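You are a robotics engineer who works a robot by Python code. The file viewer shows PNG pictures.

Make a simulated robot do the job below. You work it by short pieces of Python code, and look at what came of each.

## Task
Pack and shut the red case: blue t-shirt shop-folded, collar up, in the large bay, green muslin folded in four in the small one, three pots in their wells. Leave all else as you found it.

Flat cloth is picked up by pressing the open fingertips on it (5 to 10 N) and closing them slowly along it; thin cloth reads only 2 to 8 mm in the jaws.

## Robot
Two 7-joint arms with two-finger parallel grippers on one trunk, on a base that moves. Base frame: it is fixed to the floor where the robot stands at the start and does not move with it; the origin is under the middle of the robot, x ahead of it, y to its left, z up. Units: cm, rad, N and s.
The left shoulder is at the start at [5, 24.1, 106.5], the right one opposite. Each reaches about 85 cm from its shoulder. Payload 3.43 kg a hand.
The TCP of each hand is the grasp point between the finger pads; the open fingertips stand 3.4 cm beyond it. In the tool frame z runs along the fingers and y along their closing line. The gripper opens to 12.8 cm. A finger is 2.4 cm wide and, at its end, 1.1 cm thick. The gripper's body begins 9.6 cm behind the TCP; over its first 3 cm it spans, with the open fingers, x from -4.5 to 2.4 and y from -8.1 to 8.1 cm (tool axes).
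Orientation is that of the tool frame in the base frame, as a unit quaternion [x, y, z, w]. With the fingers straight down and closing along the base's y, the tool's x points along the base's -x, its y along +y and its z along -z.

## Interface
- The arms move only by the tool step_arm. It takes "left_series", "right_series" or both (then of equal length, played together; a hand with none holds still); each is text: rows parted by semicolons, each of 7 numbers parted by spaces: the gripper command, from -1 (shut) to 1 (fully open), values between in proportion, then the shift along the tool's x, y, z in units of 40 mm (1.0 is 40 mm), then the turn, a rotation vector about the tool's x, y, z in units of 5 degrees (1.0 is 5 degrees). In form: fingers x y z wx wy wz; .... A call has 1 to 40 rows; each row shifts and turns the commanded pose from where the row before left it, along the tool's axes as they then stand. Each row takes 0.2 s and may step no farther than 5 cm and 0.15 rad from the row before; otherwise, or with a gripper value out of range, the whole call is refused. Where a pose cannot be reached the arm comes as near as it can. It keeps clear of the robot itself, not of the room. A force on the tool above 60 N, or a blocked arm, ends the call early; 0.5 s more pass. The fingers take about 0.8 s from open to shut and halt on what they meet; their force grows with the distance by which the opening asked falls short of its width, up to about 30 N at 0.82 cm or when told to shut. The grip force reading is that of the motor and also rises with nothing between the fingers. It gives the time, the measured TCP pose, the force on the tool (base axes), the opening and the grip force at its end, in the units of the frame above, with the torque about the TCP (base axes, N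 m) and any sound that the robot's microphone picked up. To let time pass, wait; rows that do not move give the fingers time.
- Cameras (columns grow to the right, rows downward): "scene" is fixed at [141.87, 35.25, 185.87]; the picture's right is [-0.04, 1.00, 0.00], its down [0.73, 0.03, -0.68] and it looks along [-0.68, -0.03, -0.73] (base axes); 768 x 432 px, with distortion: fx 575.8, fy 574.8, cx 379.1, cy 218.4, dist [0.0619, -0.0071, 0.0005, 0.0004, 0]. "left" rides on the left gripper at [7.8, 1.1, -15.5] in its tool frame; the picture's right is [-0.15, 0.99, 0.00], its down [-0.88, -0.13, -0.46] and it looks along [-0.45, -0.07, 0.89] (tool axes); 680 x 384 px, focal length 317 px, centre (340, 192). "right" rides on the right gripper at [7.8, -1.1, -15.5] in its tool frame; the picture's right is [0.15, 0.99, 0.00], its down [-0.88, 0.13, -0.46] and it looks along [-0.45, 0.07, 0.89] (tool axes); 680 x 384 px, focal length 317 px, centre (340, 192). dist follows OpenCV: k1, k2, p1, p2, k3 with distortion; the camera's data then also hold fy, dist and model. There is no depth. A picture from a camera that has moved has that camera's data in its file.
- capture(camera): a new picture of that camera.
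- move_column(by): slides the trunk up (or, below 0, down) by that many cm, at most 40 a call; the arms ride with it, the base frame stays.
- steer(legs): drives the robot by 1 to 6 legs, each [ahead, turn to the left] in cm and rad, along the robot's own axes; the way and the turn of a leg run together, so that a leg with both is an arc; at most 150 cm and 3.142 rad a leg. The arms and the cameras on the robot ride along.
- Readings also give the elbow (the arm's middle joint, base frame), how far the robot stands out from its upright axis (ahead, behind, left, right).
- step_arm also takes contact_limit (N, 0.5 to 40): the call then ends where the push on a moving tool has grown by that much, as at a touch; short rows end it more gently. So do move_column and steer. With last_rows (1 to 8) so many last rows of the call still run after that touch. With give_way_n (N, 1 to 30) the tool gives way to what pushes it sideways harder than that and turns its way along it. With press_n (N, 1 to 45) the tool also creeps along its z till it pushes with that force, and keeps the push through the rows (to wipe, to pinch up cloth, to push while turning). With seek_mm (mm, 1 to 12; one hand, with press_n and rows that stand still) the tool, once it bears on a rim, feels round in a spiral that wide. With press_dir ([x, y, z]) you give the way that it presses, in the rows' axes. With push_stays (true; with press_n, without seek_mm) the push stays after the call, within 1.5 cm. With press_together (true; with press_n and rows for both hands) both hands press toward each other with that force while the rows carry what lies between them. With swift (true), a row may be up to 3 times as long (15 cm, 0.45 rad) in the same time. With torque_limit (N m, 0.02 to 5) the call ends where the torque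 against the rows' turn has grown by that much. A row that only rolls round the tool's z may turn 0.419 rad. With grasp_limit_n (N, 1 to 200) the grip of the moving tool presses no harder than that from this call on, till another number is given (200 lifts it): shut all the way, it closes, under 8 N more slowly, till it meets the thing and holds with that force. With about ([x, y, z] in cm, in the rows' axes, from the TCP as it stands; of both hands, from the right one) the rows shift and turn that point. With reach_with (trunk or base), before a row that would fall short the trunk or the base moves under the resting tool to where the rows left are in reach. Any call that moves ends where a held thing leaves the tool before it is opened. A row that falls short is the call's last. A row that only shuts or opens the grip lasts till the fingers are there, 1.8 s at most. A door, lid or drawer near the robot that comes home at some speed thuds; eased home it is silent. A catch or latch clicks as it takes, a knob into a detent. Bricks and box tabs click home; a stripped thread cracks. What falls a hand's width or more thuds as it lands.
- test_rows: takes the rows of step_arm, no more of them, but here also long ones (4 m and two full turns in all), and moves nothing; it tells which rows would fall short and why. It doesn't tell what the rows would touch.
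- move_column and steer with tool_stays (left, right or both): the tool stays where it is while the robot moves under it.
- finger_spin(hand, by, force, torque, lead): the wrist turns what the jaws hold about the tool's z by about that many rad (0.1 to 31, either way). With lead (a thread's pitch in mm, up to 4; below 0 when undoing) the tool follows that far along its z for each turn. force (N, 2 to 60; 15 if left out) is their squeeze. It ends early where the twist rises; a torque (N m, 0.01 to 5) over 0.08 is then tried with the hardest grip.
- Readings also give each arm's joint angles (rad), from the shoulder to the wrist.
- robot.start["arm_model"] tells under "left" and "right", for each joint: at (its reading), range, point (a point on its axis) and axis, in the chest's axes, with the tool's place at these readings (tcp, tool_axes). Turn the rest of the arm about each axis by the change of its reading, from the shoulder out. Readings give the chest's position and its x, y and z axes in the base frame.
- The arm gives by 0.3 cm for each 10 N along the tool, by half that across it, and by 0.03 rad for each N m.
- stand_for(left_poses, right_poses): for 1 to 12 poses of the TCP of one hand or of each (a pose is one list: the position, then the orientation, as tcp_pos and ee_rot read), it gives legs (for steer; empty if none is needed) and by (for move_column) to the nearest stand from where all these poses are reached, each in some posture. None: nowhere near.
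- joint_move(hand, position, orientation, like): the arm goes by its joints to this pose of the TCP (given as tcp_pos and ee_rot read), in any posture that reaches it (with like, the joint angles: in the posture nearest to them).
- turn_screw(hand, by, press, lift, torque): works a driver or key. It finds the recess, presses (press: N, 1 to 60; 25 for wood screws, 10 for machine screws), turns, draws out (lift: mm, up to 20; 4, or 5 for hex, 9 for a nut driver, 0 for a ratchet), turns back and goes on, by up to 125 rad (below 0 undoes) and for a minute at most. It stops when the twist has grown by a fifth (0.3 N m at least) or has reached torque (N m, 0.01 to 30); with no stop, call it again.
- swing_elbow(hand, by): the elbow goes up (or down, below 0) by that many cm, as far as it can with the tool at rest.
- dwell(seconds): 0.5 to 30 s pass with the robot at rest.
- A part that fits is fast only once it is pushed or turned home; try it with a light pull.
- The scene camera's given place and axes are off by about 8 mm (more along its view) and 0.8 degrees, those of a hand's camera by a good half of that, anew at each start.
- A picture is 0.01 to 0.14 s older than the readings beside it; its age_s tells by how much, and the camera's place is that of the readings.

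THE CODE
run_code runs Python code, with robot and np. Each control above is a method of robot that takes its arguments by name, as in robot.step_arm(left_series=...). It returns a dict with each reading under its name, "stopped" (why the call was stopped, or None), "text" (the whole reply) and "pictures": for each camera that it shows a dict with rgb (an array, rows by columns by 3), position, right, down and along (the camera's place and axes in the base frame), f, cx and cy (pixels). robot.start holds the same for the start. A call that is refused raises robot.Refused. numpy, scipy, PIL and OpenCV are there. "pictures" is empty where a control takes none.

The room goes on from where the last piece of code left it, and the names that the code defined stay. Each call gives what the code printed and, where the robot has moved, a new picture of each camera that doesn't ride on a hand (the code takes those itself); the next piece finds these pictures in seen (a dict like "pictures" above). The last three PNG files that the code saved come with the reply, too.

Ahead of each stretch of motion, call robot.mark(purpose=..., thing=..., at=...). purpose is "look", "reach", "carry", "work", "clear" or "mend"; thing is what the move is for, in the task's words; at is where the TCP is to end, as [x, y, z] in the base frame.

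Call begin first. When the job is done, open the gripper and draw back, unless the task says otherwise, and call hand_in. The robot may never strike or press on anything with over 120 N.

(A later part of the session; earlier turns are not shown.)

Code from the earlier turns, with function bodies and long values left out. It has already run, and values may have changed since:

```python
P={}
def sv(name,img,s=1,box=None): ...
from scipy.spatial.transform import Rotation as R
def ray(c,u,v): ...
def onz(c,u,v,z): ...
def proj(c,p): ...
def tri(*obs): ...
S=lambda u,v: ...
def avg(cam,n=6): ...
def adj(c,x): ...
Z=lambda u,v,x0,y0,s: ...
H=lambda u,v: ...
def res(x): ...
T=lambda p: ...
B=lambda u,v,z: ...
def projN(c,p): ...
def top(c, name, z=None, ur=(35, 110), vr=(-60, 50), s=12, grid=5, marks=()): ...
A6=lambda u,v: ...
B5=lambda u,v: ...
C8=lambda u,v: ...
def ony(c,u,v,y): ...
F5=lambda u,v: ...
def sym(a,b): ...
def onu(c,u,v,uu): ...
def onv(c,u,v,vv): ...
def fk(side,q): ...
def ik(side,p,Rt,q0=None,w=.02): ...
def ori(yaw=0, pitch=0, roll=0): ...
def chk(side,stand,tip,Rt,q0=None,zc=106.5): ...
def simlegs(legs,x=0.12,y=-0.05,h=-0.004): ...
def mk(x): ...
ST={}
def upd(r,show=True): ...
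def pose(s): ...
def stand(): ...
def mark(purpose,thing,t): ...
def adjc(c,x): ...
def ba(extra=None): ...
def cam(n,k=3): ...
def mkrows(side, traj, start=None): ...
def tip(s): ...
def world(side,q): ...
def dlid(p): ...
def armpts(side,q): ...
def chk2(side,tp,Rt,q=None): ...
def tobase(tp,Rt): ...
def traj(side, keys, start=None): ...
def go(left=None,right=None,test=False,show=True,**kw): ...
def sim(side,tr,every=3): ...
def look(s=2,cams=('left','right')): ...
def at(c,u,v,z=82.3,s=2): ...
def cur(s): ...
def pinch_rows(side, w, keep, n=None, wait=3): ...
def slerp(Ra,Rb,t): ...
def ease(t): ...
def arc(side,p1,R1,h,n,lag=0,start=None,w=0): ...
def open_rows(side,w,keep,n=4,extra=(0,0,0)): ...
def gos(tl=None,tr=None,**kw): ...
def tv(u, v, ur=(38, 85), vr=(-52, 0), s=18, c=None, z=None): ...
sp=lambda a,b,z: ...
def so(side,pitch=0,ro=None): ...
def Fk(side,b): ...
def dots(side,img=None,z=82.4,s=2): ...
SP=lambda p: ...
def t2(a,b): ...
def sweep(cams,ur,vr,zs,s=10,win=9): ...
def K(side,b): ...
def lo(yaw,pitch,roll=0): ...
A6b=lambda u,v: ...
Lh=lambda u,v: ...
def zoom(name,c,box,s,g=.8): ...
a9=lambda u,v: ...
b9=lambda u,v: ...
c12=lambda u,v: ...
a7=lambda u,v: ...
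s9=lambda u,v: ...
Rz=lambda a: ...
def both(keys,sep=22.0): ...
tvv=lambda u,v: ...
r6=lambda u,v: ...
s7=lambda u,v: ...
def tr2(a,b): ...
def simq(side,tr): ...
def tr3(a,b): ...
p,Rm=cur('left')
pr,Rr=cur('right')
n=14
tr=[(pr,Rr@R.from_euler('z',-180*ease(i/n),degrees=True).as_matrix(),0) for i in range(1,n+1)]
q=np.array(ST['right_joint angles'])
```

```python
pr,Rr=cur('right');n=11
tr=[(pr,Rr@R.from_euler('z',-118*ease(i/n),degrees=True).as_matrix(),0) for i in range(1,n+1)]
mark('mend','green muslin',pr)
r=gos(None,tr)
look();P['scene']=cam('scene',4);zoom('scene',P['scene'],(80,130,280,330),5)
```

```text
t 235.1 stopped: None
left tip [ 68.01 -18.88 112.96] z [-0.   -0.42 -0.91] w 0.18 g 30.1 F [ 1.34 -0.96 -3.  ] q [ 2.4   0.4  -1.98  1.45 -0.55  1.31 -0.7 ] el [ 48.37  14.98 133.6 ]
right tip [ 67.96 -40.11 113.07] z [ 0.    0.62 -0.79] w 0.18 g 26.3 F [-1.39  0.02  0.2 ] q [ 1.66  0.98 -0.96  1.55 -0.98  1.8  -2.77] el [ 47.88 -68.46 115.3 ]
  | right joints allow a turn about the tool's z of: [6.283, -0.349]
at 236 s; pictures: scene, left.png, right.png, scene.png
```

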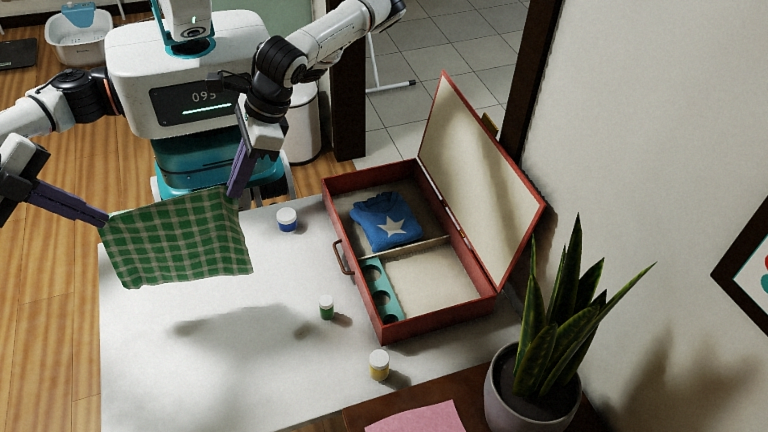

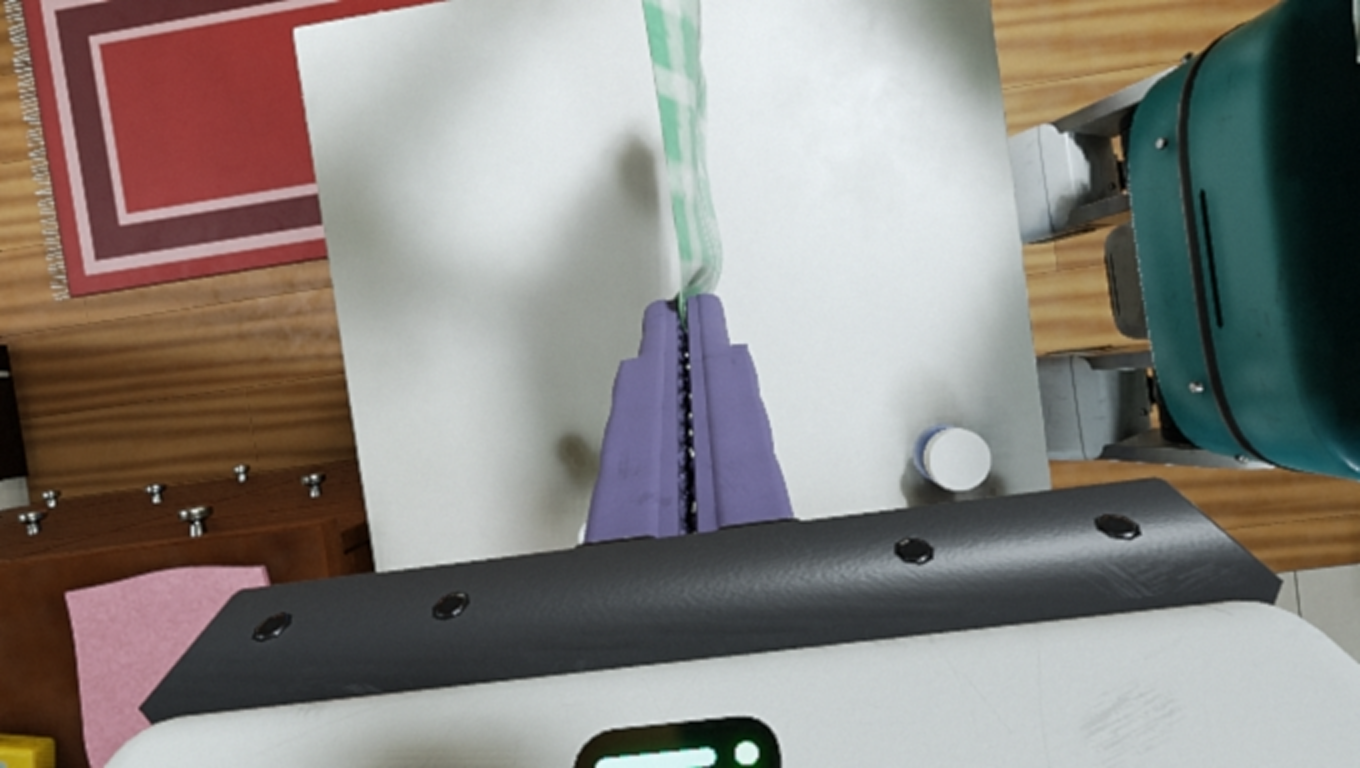

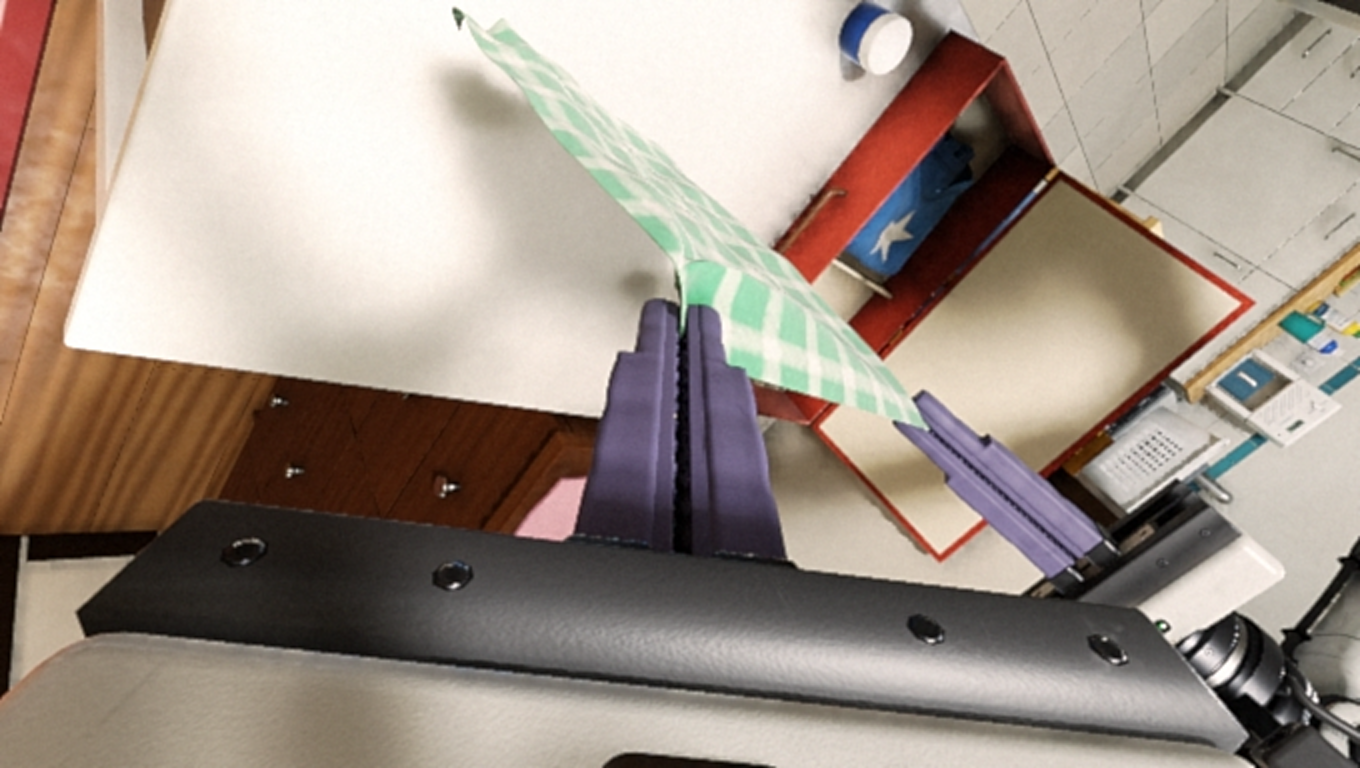

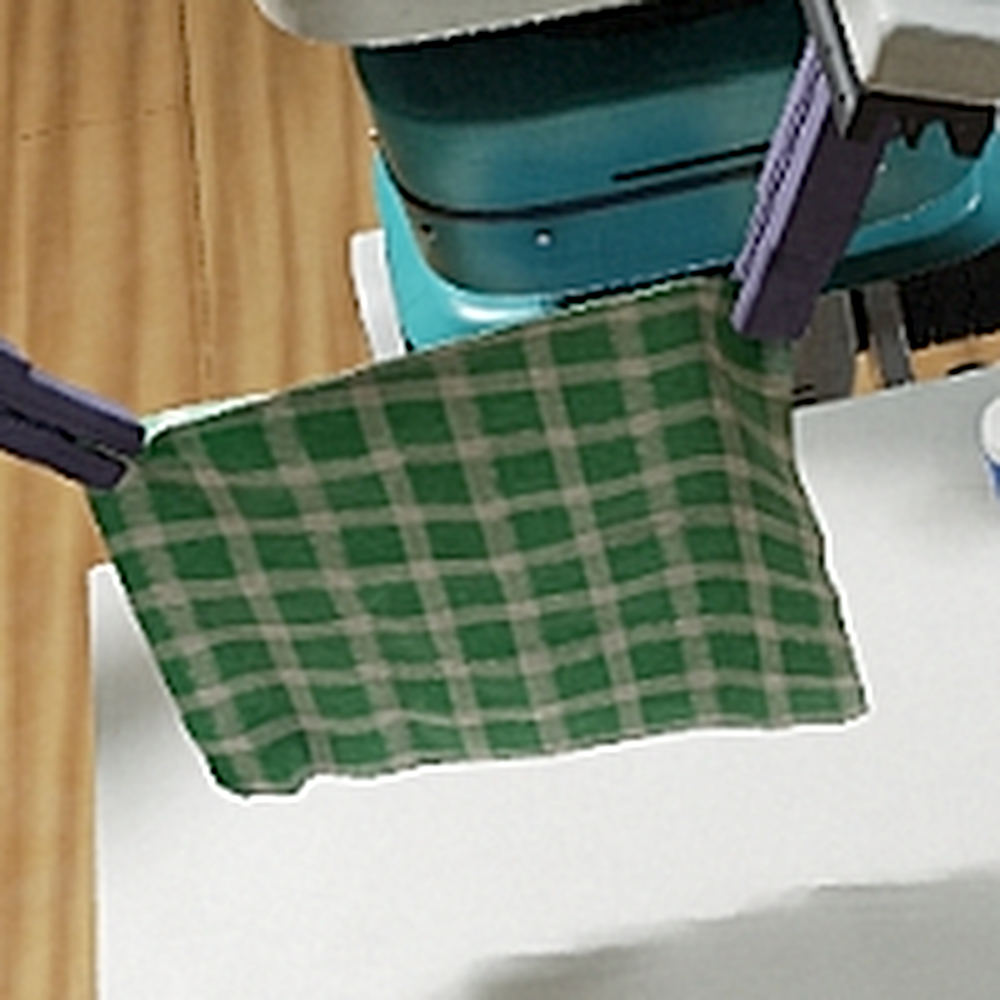

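```python
print([ (k,v) for k,v in robot.start['arm_model']['left'].items() if k!='joints'][:3] if isinstance(robot.start['arm_model']['left'],dict) else robot.start['arm_model']['left'])
zoom('scene',P['scene'],(100,250,180,310),12);zoom('right',P['right'],(200,0,300,60),10)
```

```text
[('at', [-0.19024, 2.26648, 0.68365, 1.95442, -0.78348, 1.64096, -2.41519]), ('range', [[-1.15192, 2.96706], [-0.40143, 2.56563], [-2.56563, 2.56563], [0.03491, 2.51327], [-2.86234, 2.86234], [-2.00713, 2.00713], [-3.00197, 3.00197]]), ('point', [[5.0, 17.67, 0.0], [5.0, 24.11, 0.0], [6.13, 31.25, 5.85], [10.46, 47.1, 20.17], [18.49, 41.86, 22.25], [33.7, 28.34, 23.68], [33.7, 28.34, 18.18]])]
at 236 s; pictures: scene.png, right.png
```

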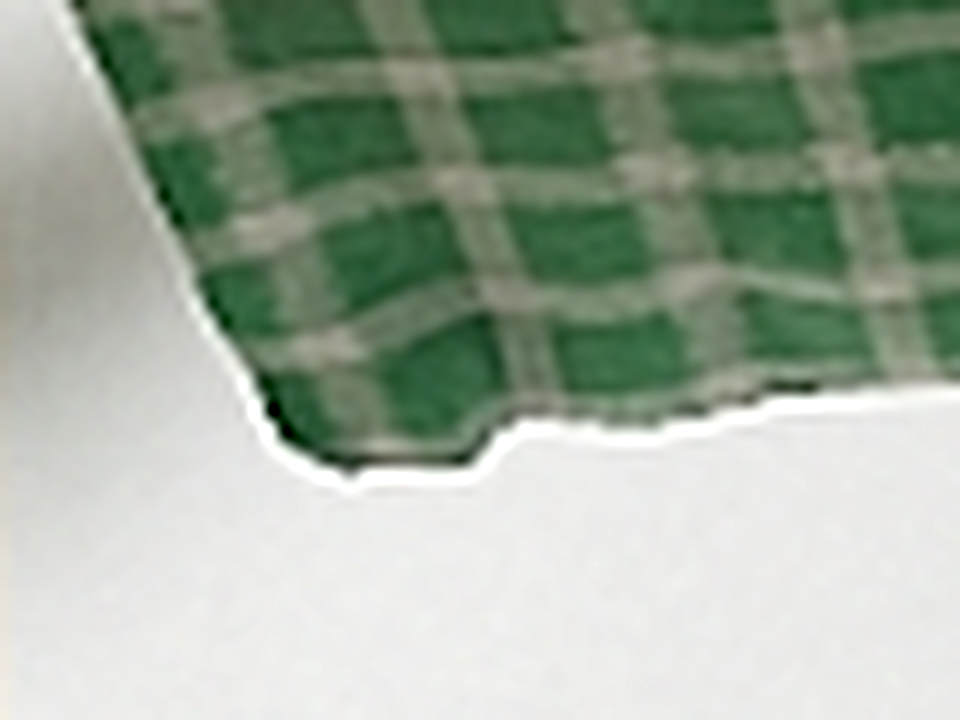

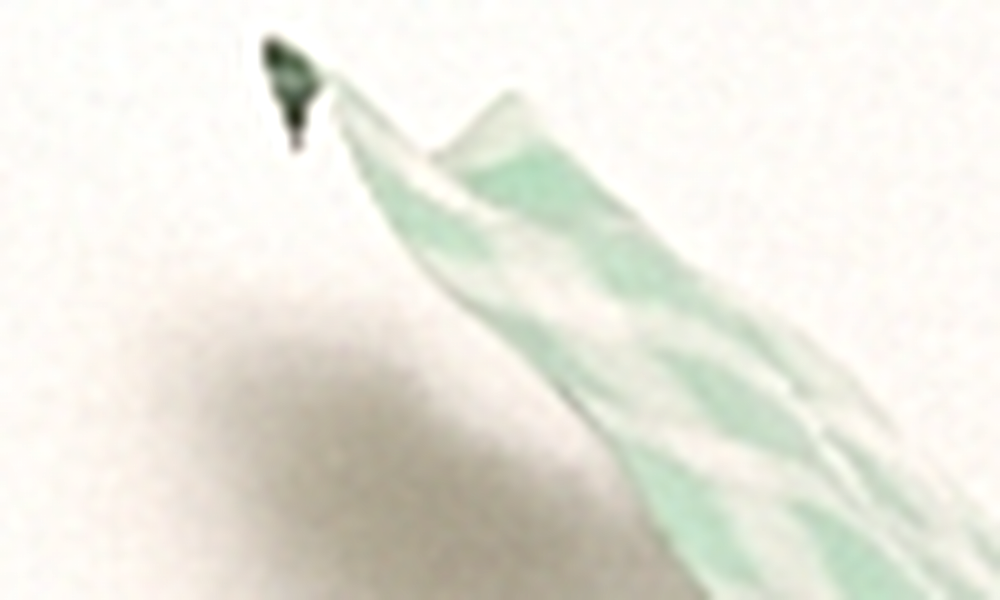

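```python
def body(side,st,tip,Rt,q0,zc=112.5):
    q,e,el=chk(side,st,tip,Rt,q0,zc)
    Rs=R.from_euler('z',st[2],degrees=True).as_matrix();o_=np.array([st[0],st[1],zc])
    pts=np.array(fk(side,q)[2])@Rs.T+o_;p=np.array(tip,float)-3.4*Rt[:,2];S=[]
    for t in np.linspace(0,1,7): S.append((*(pts[1]+(pts[3]-pts[1])*t),5.5));S.append((*(pts[3]+(pts[5]-pts[3])*t),5))
    for z in(-24,-20,-16): S.append((*(p+Rt@[0,0,z]),4.3))
    for y in(-5.5,-2.7,0,2.7,5.5): S.append((*(p+Rt@[-1,y,-12]),3.7))
    S.append((*(p+Rt@[7.8,0,-17]),3));S.append((*(p+Rt@[4.5,0,-18]),3))
    for z in(2.4,0,-3,-6): S.append((*(p+Rt@[0,0,z]),1.8))
    return q,e,el,np.array(S)
def gap(A,B_): return (np.linalg.norm(A[:,None,:3]-B_[None,:,:3],axis=2)-A[:,None,3]-B_[None,:,3]).min()
def gtrunk(S,st,zc=112.5):
    Rs=R.from_euler('z',st[2],degrees=True).as_matrix();l=(S[6:,:3]-[st[0],st[1],zc])@Rs
    d=np.maximum(0,np.maximum(np.array([-10,-17,-60])-l,l-np.array([15.3,17,10])));return (np.linalg.norm(d,axis=1)-S[6:,3]).min()
def pair(st,L,Rr_,ql=None,qr=None,zc=112.5):
    a=body('left',st,*L,ql if ql is not None else [2.1,.3,-1.7,1.5,-.9,1.5,-2.2],zc);b=body('right',st,*Rr_,qr if qr is not None else [1.6,1.1,-1.4,2,-1.3,1.4,-2.1],zc)
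    print('L',a[0],a[1],'R',b[0],b[1],'gap %.1f lid %.1f %.1f trunk %.1f %.1f'%(gap(a[3],b[3]),(dlid(a[3][:,:3])-a[3][:,3]).min(),(dlid(b[3][:,:3])-b[3][:,3]).min(),gtrunk(a[3],st,zc),gtrunk(b[3],st,zc)),'elL',a[2],'elR',b[2])
st=stand()
for u0 in(58,61,64):
  for v0 in(-28,-24):
    print(u0,v0)
    pair(st,((u0+10.9,v0,82.3),ori(180,-8,0)),((u0+1.5,v0,82.3),ori(0,18,0)),ql=[2.1,.3,-1.7,1.5,-.9,1.5,.9])
    pair(st,((u0+10.9,v0,82.3),ori(0,-12,0)),((u0+1.5,v0,82.3),ori(0,22,0)))
    pair(st,((u0+1.5,v0,82.3),ori(0,18,0)),((u0+10.9,v0,82.3),ori(180,-8,0)),qr=[1.6,1.1,-1.4,2,-1.3,1.4,1])
```

```text
58 -28
L [ 1.73 -0.2  -1.97  1.01 -1.07  1.36  1.08] 0.0 R [ 1.46  0.54 -1.65  2.34 -2.04  1.62 -1.32] 0.0 gap 6.2 lid 25.0 47.4 trunk 0.1 3.8 elL [ 57.95  -2.83 116.43] elR [ 56.7  -57.51 109.26]
L [ 1.68 -0.23 -1.95  0.89 -1.04  1.44 -2.14] 0.0 R [ 1.43  0.53 -1.66  2.39 -2.14  1.67 -1.27] 0.0 gap 6.2 lid 25.2 47.3 trunk -0.2 2.6 elL [ 57.84  -3.8  115.11] elR [ 56.78 -57.11 108.38]
L [ 1.89 -0.16 -1.94  1.84 -1.67  1.2  -1.14] 0.0 R [ 1.54  0.43 -1.64  1.54 -1.47  1.55  1.13] 0.0 gap 6.2 lid 25.0 47.4 trunk 0.1 7.9 elL [ 57.1   -1.78 121.45] elR [ 58.25 -54.26 111.5 ]
58 -24
L [ 1.76 -0.07 -1.98  1.17 -1.09  1.33  1.09] 0.0 R [ 1.48  0.39 -1.66  2.25 -2.02  1.62 -1.26] 0.0 gap 6.2 lid 23.7 43.4 trunk 1.6 3.9 elL [ 58.51   1.19 117.41] elR [ 58.52 -53.09 109.61]
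L [ 1.72 -0.09 -1.96  1.06 -1.05  1.4  -2.12] 0.0 R [ 1.45  0.37 -1.67  2.29 -2.11  1.67 -1.21] 0.0 gap 6.2 lid 23.9 43.4 trunk 1.4 2.7 elL [ 58.59   0.39 116.19] elR [ 58.59 -52.58 108.79]
L [ 1.86 -0.02 -1.93  1.97 -1.75  1.25 -1.13] 0.0 R [ 1.54  0.31 -1.64  1.47 -1.46  1.54  1.17] 0.0 gap 6.2 lid 23.5 43.5 trunk 1.9 6.4 elL [ 57.96   2.47 120.51] elR [ 59.27 -50.79 111.5 ]
61 -28
L [ 1.68 -0.26 -1.97  0.8  -1.08  1.43  0.95] 0.0 R [ 1.47  0.56 -1.65  2.25 -2.03  1.57 -1.42] 0.0 gap 6.2 lid 25.3 47.4 trunk -0.6 6.8 elL [ 57.6   -4.68 114.94] elR [ 56.55 -57.91 109.72]
L [ 1.63 -0.32 -1.95  0.62 -1.05  1.53 -2.28] 0.0 R [ 1.45  0.55 -1.66  2.3  -2.13  1.61 -1.37] 0.0 gap 6.2 lid 25.6 47.3 trunk -1.2 5.6 elL [ 57.09  -6.43 113.41] elR [ 56.55 -57.72 108.93]
L [ 1.89 -0.15 -1.97  1.76 -1.65  1.17 -1.24] 0.0 R [ 1.54  0.38 -1.64  1.39 -1.46  1.56  1.03] 0.0 gap 6.2 lid 24.8 47.4 trunk 0.3 7.2 elL [ 57.24  -1.24 121.34] elR [ 58.76 -52.73 111.47]
61 -24
L [ 1.72 -0.12 -1.98  0.99 -1.09  1.38  0.98] 0.0 R [ 1.49  0.41 -1.66  2.16 -2.    1.58 -1.36] 0.0 gap 6.2 lid 24.1 43.4 trunk 1.1 6.9 elL [ 58.48  -0.36 116.15] elR [ 58.37 -53.69 110.04]
L [ 1.67 -0.16 -1.96  0.85 -1.06  1.47 -2.24] 0.0 R [ 1.47  0.4  -1.67  2.21 -2.1   1.62 -1.3 ] 0.0 gap 6.2 lid 24.5 43.4 trunk 0.6 5.7 elL [ 58.39  -1.62 114.83] elR [ 58.39 -53.39 109.28]
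L [ 1.86 -0.01 -1.95  1.89 -1.73  1.21 -1.23] 0.0 R [ 1.54  0.26 -1.64  1.31 -1.46  1.56  1.07] 0.0 gap 6.2 lid 23.2 43.5 trunk 2.2 5.8 elL [ 57.97   3.03 120.59] elR [ 59.59 -49.28 111.45]
64 -28
L [ 1.5  -0.35 -1.58  0.48 -1.52  1.62  0.82] 0.04 R [ 1.49  0.56 -1.65  2.15 -2.01  1.52 -1.51] 0.0 gap 4.8 lid 25.7 47.4 trunk -1.5 9.4 elL [ 56.62  -7.49 110.57] elR [ 56.55 -57.98 110.13]
L [ 1.5  -0.35 -1.57  0.44 -1.48  1.63 -2.36] 0.95 R [ 1.46  0.56 -1.65  2.2  -2.11  1.55 -1.45] 0.0 gap 6.2 lid 25.7 47.3 trunk -1.5 8.6 elL [ 56.62  -7.49 110.47] elR [ 56.49 -57.97 109.4 ]
L [ 1.89 -0.14 -1.99  1.67 -1.62  1.14 -1.34] 0.0 R [ 1.54  0.32 -1.63  1.23 -1.46  1.57  0.93] 0.0 gap 6.2 lid 24.7 47.4 trunk 0.4 6.5 elL [ 57.34  -0.98 121.17] elR [ 59.26 -50.83 111.42]
64 -24
L [ 1.67 -0.19 -1.97  0.75 -1.09  1.45  0.85] 0.0 R [ 1.51  0.42 -1.66  2.07 -1.99  1.53 -1.45] 0.0 gap 6.0 lid 24.8 43.4 trunk 0.2 7.7 elL [ 58.17  -2.69 114.58] elR [ 58.31 -53.94 110.42]
L [ 1.61 -0.27 -1.95  0.54 -1.07  1.56 -2.4 ] 0.0 R [ 1.48  0.42 -1.67  2.12 -2.09  1.57 -1.39] 0.0 gap 6.2 lid 25.3 43.4 trunk -0.6 7.7 elL [ 57.6   -4.98 112.93] elR [ 58.29 -53.82 109.71]
L [ 1.86  0.   -1.98  1.8  -1.7   1.18 -1.33] 0.0 R [ 1.54  0.2  -1.64  1.14 -1.46  1.57  0.96] 0.0 gap 6.2 lid 23.1 43.5 trunk 2.3 5.0 elL [ 57.97   3.26 120.64] elR [ 59.87 -47.34 111.36]
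at 236 s; pictures: none, as the robot has not moved
```

```python
for st in [(23.5,-19.76,1.2),(22,-20,15),(21,-20,25)]:
  print('stand',st)
  for v,z in[(23,95.5),(12,86.5)]:
    print(' near=right');pair(st,((82.3,v,z),ori(0,0,15)),((73,v,z),ori(0,25,55)),ql=[2.1,.6,-1.7,1.2,-.9,1.5,-2.5],qr=[1.5,.2,-1.5,1,-1,1,-2])
    print(' near=left');pair(st,((73,v,z),ori(0,30,10)),((82.3,v,z),ori(180,10,55)),ql=[2.1,.6,-1.7,1.2,-.9,1.5,-2],qr=[1.5,.2,-1.5,1,-1,1,1])
```

```text
stand (23.5, -19.76, 1.2)
 near=right
L [ 1.97  0.59 -2.12  0.94 -1.38  1.59 -2.92] 0.0 R [ 1.44 -0.35 -1.57  1.1  -2.31  0.58 -1.12] 3.2 gap 3.8 lid 3.9 5.0 trunk 9.7 -1.6 elL [ 52.62  20.84 121.99] elR [ 56.92 -30.63 108.92]
 near=left
L [ 2.04  1.39 -1.88  2.05 -1.87  1.34 -2.53] 0.0 R [ 1.48 -0.35 -1.57  0.73 -1.31  0.45  1.02] 6.6 gap 5.2 lid -0.8 5.1 trunk 16.7 -1.6 elL [ 34.14  34.78 115.26] elR [ 57.02 -30.62 109.84]
 near=right
L [ 1.84  0.45 -2.13  1.09 -1.37  1.45 -2.61] 0.0 R [ 1.07 -0.12 -1.4   1.37 -2.59  0.75 -1.28] 0.0 gap 3.8 lid 10.8 15.0 trunk 8.1 -0.2 elL [ 55.57  17.1  119.19] elR [ 55.89 -37.47  98.27]
 near=left
L [ 1.89  1.11 -2.05  2.18 -2.12  1.23 -2.01] 0.0 R [ 1.34 -0.35 -1.5   0.46 -1.09  0.67  0.54] 0.0 gap 5.2 lid -2.1 15.0 trunk 15.1 -1.9 elL [ 42.41  31.68 116.48] elR [ 56.41 -30.64 106.05]
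stand (22, -20, 15)
 near=right
L [ 1.8   0.21 -1.85  0.64 -1.57  1.56 -2.95] 3.08 R [ 1.44 -0.18 -1.49  1.15 -2.4   0.77 -1.05] 0.0 gap 3.3 lid 3.9 5.0 trunk 5.0 0.3 elL [ 48.47  16.71 118.87] elR [ 60.02 -27.05 108.63]
 near=left
L [ 2.03  0.91 -1.98  1.76 -1.74  1.12 -2.55] 0.0 R [ 1.53 -0.35 -1.57  0.32 -1.04  0.66  0.76] 0.98 gap 5.2 lid 2.0 5.1 trunk 13.3 -1.5 elL [ 32.53  32.05 120.74] elR [ 57.24 -22.53 111.36]
 near=right
L [ 1.62 -0.08 -1.83  0.37 -1.57  1.54 -2.95] 0.67 R [ 1.01  0.15 -1.28  1.57 -2.7   0.86 -1.18] 0.0 gap 3.8 lid 13.1 15.0 trunk 1.5 3.5 elL [ 51.43   8.22 113.49] elR [ 59.43 -37.77  96.62]
 near=left
L [ 1.86  0.68 -2.03  1.88 -2.    1.08 -2.09] 0.0 R [ 1.38  0.11 -1.61  0.95 -1.26  0.5   0.93] 0.0 gap 5.2 lid 2.5 15.0 trunk 10.8 3.8 elL [ 39.52  28.36 118.92] elR [ 62.89 -35.52 106.67]
stand (21, -20, 25)
 near=right
L [ 1.78 -0.04 -1.86  0.52 -1.57  1.43 -2.95] 6.05 R [ 1.38  0.07 -1.41  1.36 -2.51  0.9  -0.99] 0.0 gap 2.8 lid 3.9 5.0 trunk 1.9 3.2 elL [ 44.16  14.08 118.21] elR [ 63.45 -26.92 106.86]
 near=left
L [ 1.97  0.59 -1.97  1.52 -1.63  1.03 -2.65] 0.0 R [ 1.55  0.01 -1.61  0.71 -1.22  0.6   1.04] 0.0 gap 5.2 lid 2.0 5.1 trunk 9.7 2.6 elL [ 31.32  28.82 122.09] elR [ 63.1  -25.08 111.86]
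 near=right
L [ 1.61 -0.28 -1.86  0.31 -1.57  1.41 -2.95] 4.01 R [ 0.95  0.36 -1.2   1.73 -2.76  0.93 -1.11] 0.0 gap 3.8 lid 13.1 15.0 trunk -0.8 6.4 elL [ 46.27   6.84 113.16] elR [ 61.89 -37.74  95.87]
 near=left
L [ 1.84  0.39 -2.02  1.65 -1.89  0.98 -2.2 ] 0.0 R [ 1.42  0.41 -1.67  1.2  -1.4   0.41  1.17] 0.0 gap 5.2 lid 6.2 15.0 trunk 7.3 7.5 elL [ 36.96  25.14 119.55] elR [ 66.32 -36.95 107.9 ]
at 236 s; pictures: none, as the robot has not moved
```

```python
def both2(keys,sep=21.4):
    # key: row, centre, pitch, left roll, right roll, right yaw
    return traj('left',[(k[0],np.array(k[1])+[0,sep/2,0],ori(90,k[2],-k[3]),0) for k in keys]),traj('right',[(k[0],np.array(k[1])+[0,-sep/2,0],ori(k[5],k[2],k[4]),0) for k in keys])
v0=-26.5
keys=[(9,(76,v0,108.3),9,22,36,27),(13,(77,v0,105.3),10,22,35,26),(17,(73.5,v0,102.5),10,22,35,26),(23,(66,v0,98.5),9,22,35,27),(30,(58.5,v0,94.5),6,22,35,27)]
tl,tr=both2(keys)
m=simq('left',tl);print(m);sim('right',tr,5)
if m[0][0]>10.5:
    mark('work','green muslin',tl[-1][0]);r=gos(tl,tr)
    look();P['scene']=cam('scene',4);zoom('scene',P['scene'],(100,170,300,370),5)
```

```text
(array([22.51, 38.58]), 'left 29 [ 58.5 -15.8  94.5] [ 2.49  0.51 -2.29  2.24 -0.95  0.64 -0.33] 0.0 [ 45.65  18.7  133.76] [22.98 38.58]')
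right 0 [ 68.2  -40.01 112.97] [ 1.66  0.99 -0.96  1.55 -0.99  1.79 -2.77] 0.0 [ 47.88 -68.3  115.29] [76.17 66.99]
right 5 [ 73.43 -37.95 110.38] [ 1.62  0.92 -1.    1.52 -1.13  1.67 -2.8 ] 0.0 [ 49.52 -67.02 114.67] [76.17 64.16]
right 10 [ 76.68 -37.2  106.84] [ 1.57  0.9  -1.04  1.53 -1.23  1.56 -2.81] 0.0 [ 50.14 -66.54 113.53] [76.17 62.49]
right 15 [ 74.62 -37.2  103.19] [ 1.48  0.99 -1.05  1.68 -1.24  1.47 -2.78] 0.0 [ 48.   -68.36 111.93] [76.17 61.78]
right 20 [ 68.52 -37.2   99.78] [ 1.39  1.17 -1.05  1.96 -1.22  1.36 -2.73] 0.0 [ 43.23 -71.35 111.02] [76.17 61.2 ]
right 25 [ 61.92 -37.2   96.32] [ 1.3   1.36 -1.06  2.21 -1.19  1.24 -2.72] 0.0 [ 37.93 -73.5  111.23] [76.17 60.66]
right 29 [ 58.5 -37.2  94.5] [ 1.25  1.45 -1.08  2.31 -1.17  1.19 -2.74] 0.0 [ 35.3  -74.18 111.68] [76.17 60.43]
t 242.5 stopped: None
left tip [ 58.49 -15.68  94.52] z [ 0.11 -0.37 -0.92] w 0.18 g 29.6 F [-1.26  0.61 -1.9 ] q [ 2.49  0.53 -2.29  2.25 -0.97  0.64 -0.31] el [ 45.7   18.84 133.7 ]
right tip [ 58.46 -37.11  94.46] z [ 0.1   0.57 -0.81] w 0.18 g 25.9 F [ 0.58 -0.98  3.8 ] q [ 1.23  1.43 -1.05  2.31 -1.18  1.19 -2.72] el [ 35.54 -74.31 111.4 ]
  | left joints allow a turn about the tool's z of: [2.967, -3.84]
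  | right joints allow a turn about the tool's z of: [5.76, -0.175]
at 243 s; pictures: scene, left.png, right.png, scene.png
```

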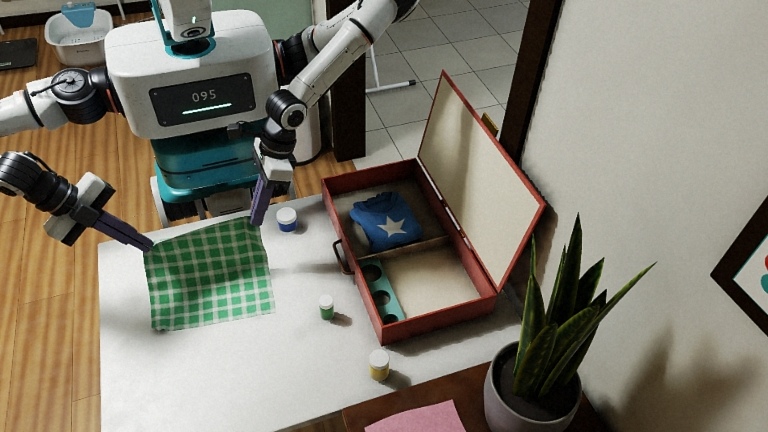

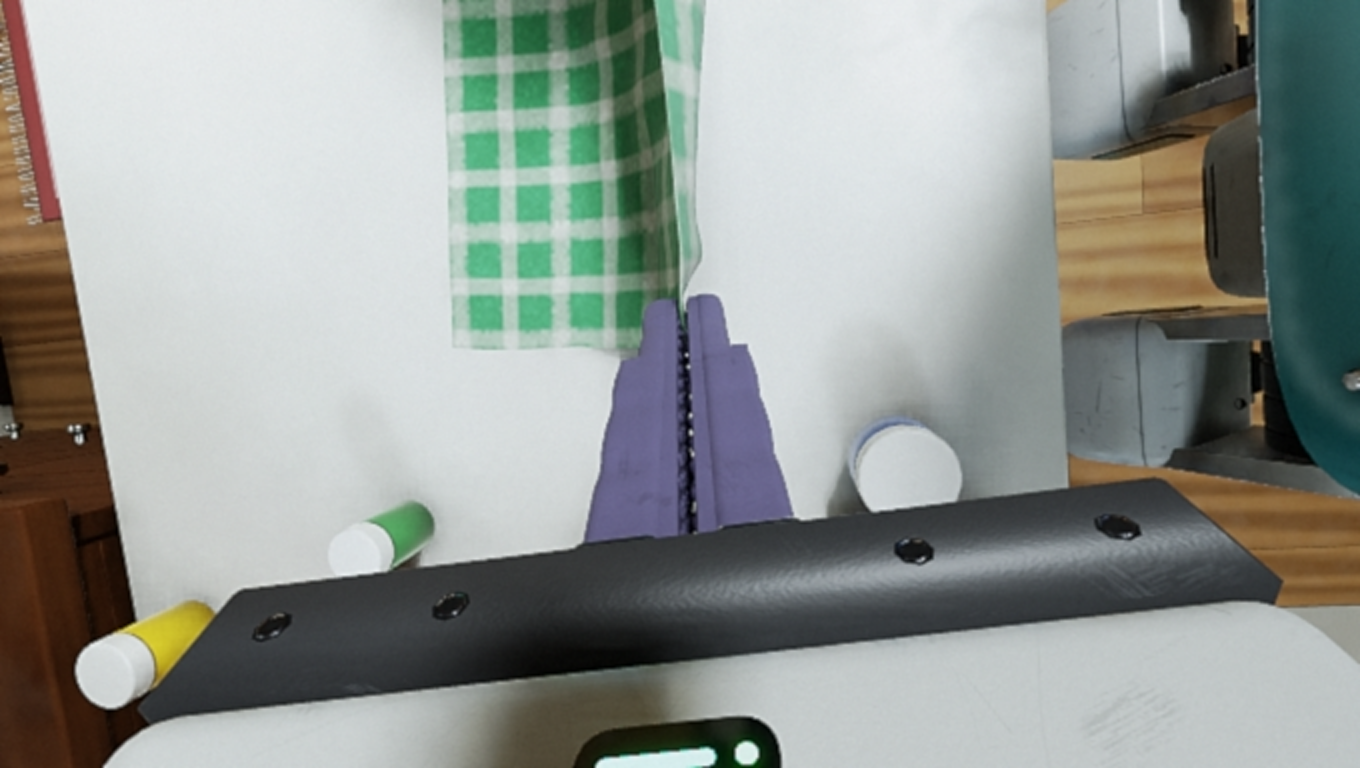

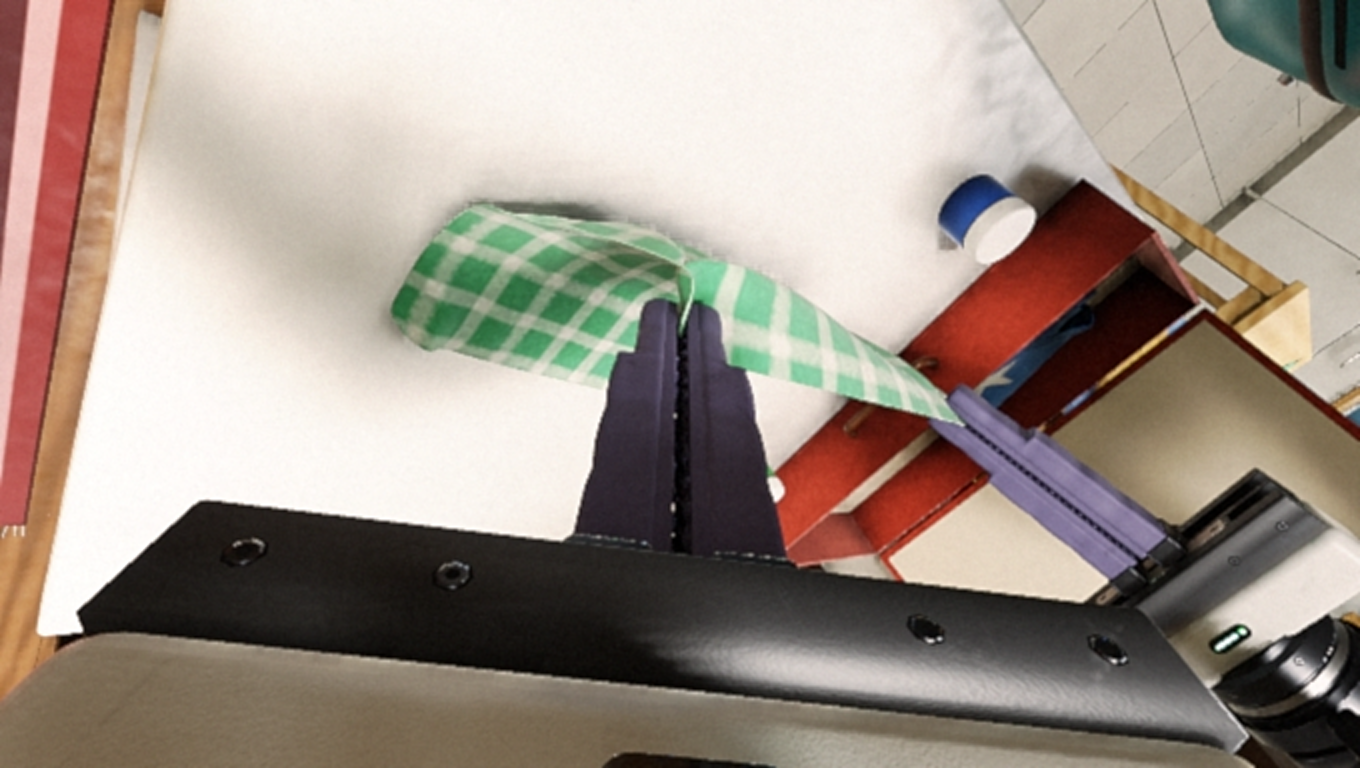

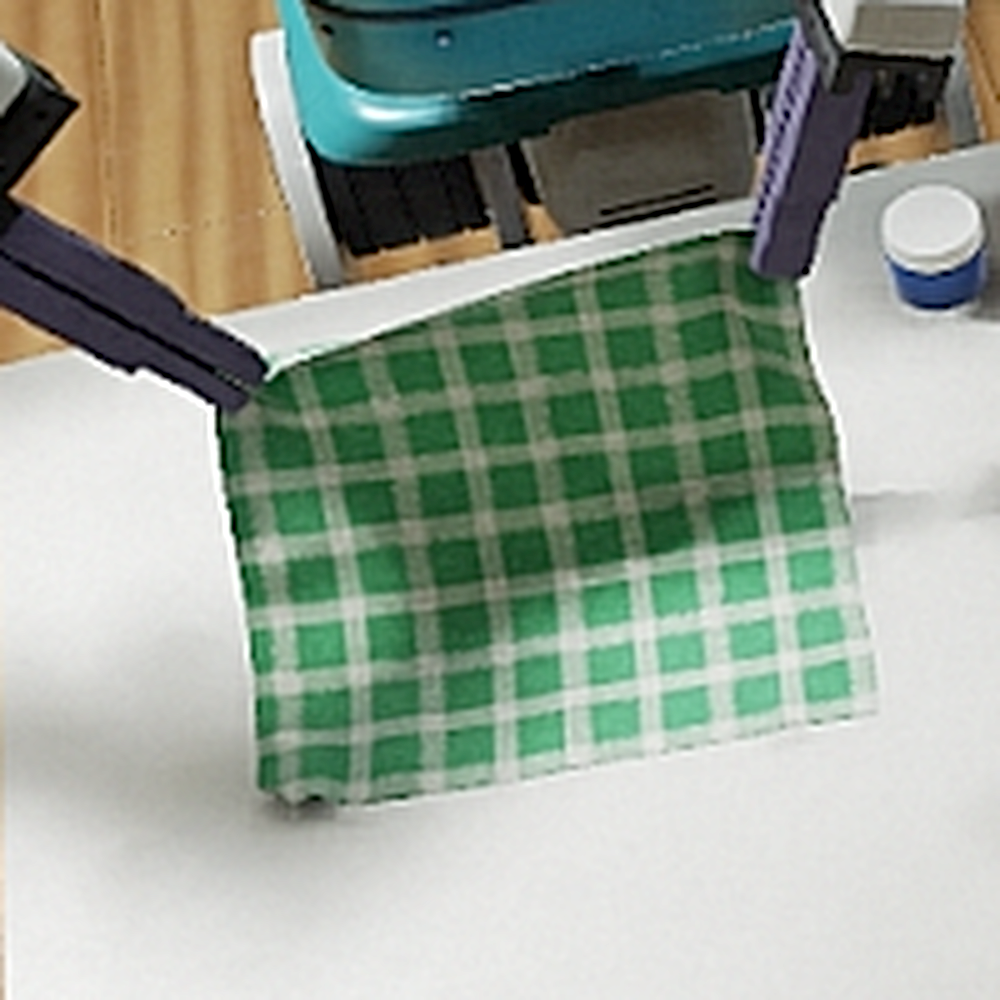

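```python
S=lambda u,v,z=82.3,b=(100,170),s=5:T(onz(P['scene'],*Z(u,v,*b,s),z))
print('far L',S(878,710),at('left',453,347),'far R',S(258,795),S(340,810),at('right',395,315),at('right',440,350),'left edge',at('left',635,352), 'far edge',at('left',445,0))
top(P['scene'],'top',z=82.3,ur=(50,85),vr=(-45,-5),s=24)
top(P['left'],'topl',z=82.3,ur=(50,85),vr=(-45,-5),s=24);
```

```text
far L [ 73.66 -15.81  82.3 ] [ 73.4  -15.89  82.3 ] far R [ 69.54 -40.41  82.3 ] [ 71.34 -37.38  82.3 ] [ 69.47 -40.41  82.3 ] [ 71.23 -37.43  82.3 ] left edge [ 62.99 -14.62  82.3 ] far edge [ 71.2  -34.19  82.3 ]
at 243 s; pictures: top.png, topl.png
```

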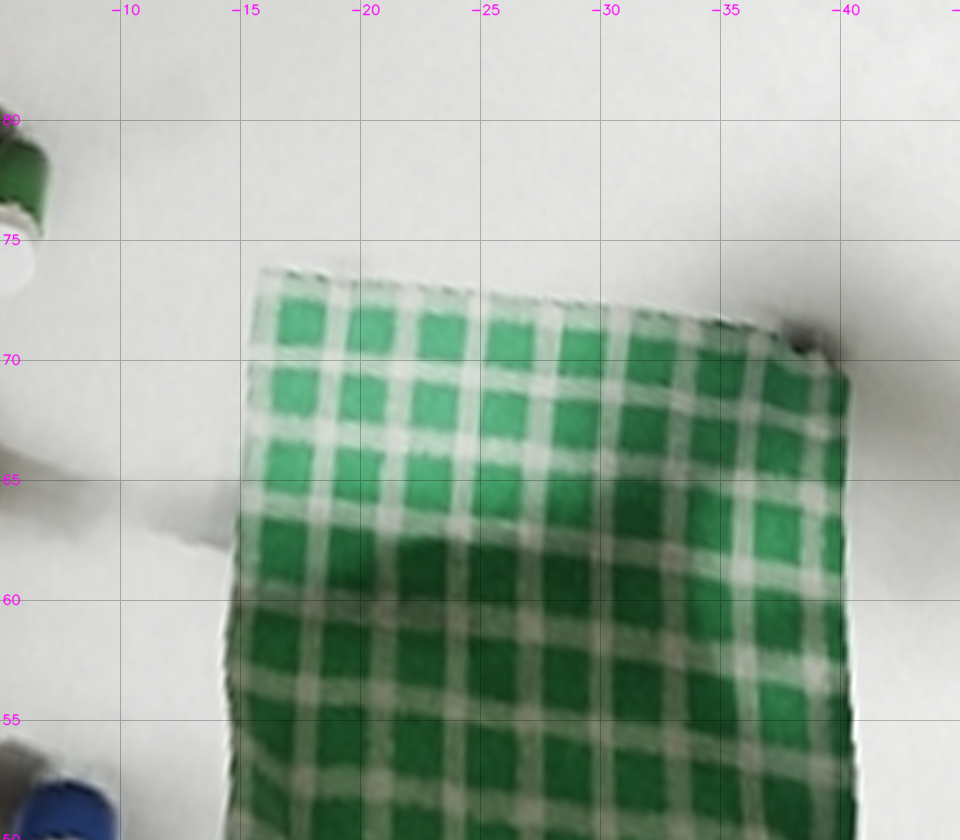

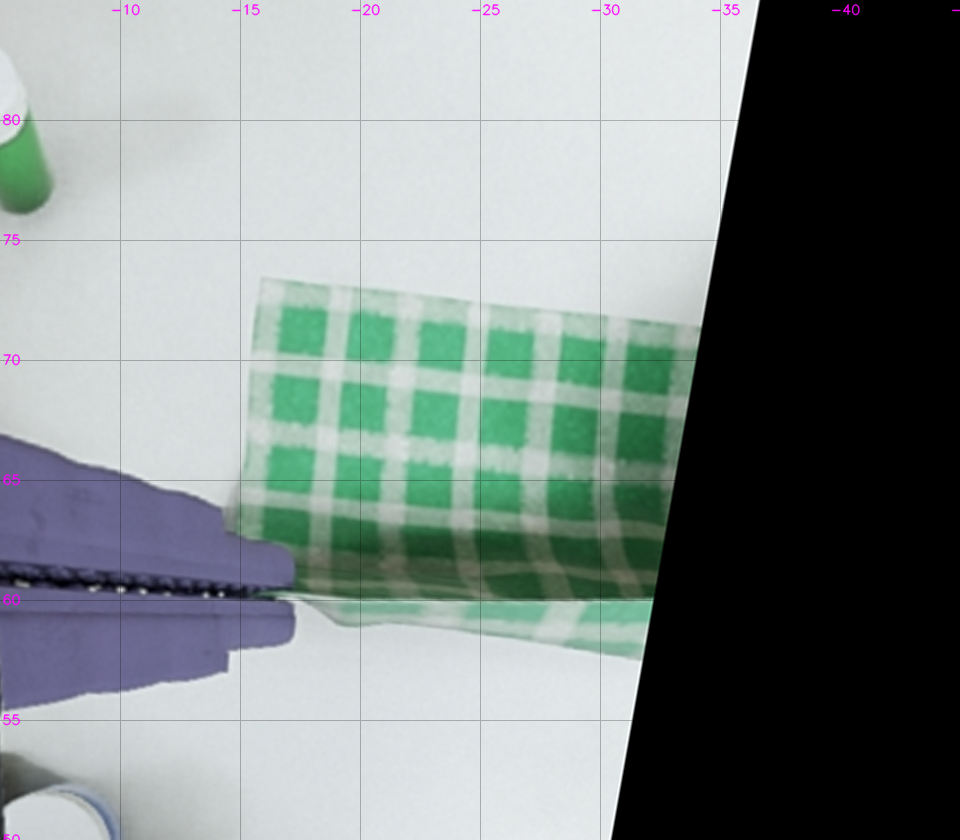

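```python
def both3(keys):
    # key: row, centre, yaw of pair, sep, left pitch, left roll, right pitch, right roll, right yaw, stagger
    L=[];Rr_=[]
    for k in keys:
        Q=Rz(k[2]);c=np.array(k[1],float)
        L.append((k[0],c+Q@[-k[9]/2,k[3]/2,0],Q@ori(90,k[4],-k[5]),0));Rr_.append((k[0],c+Q@[k[9]/2,-k[3]/2,0],Q@ori(k[8],k[6],k[7]),0))
    return traj('left',L),traj('right',Rr_)
keys=[(5,(59.5,-26.7,93.2),-3,21.4,2,22,3,35,24,0),(11,(63.5,-27.2,91.3),-5.5,21.4,-6,22,0,36,16,.5),(18,(67.5,-27.6,88),-6.5,21.5,-14,22,-3,38,8,1.0)]
tl,tr=both3(keys)
m=simq('left',tl);print(m);sim('right',tr,5)
if m[0][0]>10.5:
    mark('work','green muslin',tl[-1][0]);r=gos(tl,tr)
    look();P['scene']=cam('scene',4);zoom('scene',P['scene'],(100,200,300,370),5)
```

```text
(array([19.89, 38.47]), 'left 17 [ 68.22 -16.86  88.  ] [ 1.91  0.32 -2.11  1.39 -0.68  1.19 -1.01] 0.0 [ 56.43  13.22 121.48] [20.77 39.36]')
right 0 [ 58.48 -37.13  94.38] [ 1.22  1.44 -1.06  2.31 -1.17  1.19 -2.72] 0.0 [ 35.43 -74.15 111.5 ] [76.17 60.34]
right 5 [ 59.25 -37.46  92.92] [ 1.2   1.42 -1.08  2.26 -1.19  1.19 -2.66] 0.0 [ 36.13 -73.97 111.03] [76.17 60.31]
right 10 [ 62.72 -37.87  91.3 ] [ 1.18  1.33 -1.12  2.11 -1.2   1.21 -2.6 ] 0.0 [ 38.59 -73.2  109.83] [76.17 60.49]
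right 15 [ 66.22 -38.28  88.5 ] [ 1.15  1.23 -1.16  1.92 -1.18  1.21 -2.6 ] 0.0 [ 41.06 -72.09 108.27] [76.17 60.76]
right 17 [ 66.78 -38.34  88.  ] [ 1.14  1.21 -1.16  1.89 -1.18  1.21 -2.61] 0.0 [ 41.46 -71.87 107.99] [76.17 60.82]
t 246.9 stopped: None
left tip [ 68.25 -16.96  87.96] z [-0.28 -0.33 -0.9 ] w 0.18 g 30.3 F [ 0.16  1.76 -0.4 ] q [ 1.92  0.33 -2.12  1.4  -0.67  1.19 -1.01] el [ 56.65  13.08 121.5 ]
right tip [ 66.85 -38.36  88.06] z [ 0.02  0.62 -0.79] w 0.18 g 25.8 F [-3.21 -2.38  1.8 ] q [ 1.17  1.21 -1.19  1.89 -1.17  1.21 -2.62] el [ 41.63 -71.99 108.1 ]
  | left joints allow a turn about the tool's z of: [2.094, -4.363]
  | right joints allow a turn about the tool's z of: [5.76, -0.349]
at 247 s; pictures: scene, left.png, right.png, scene.png
```

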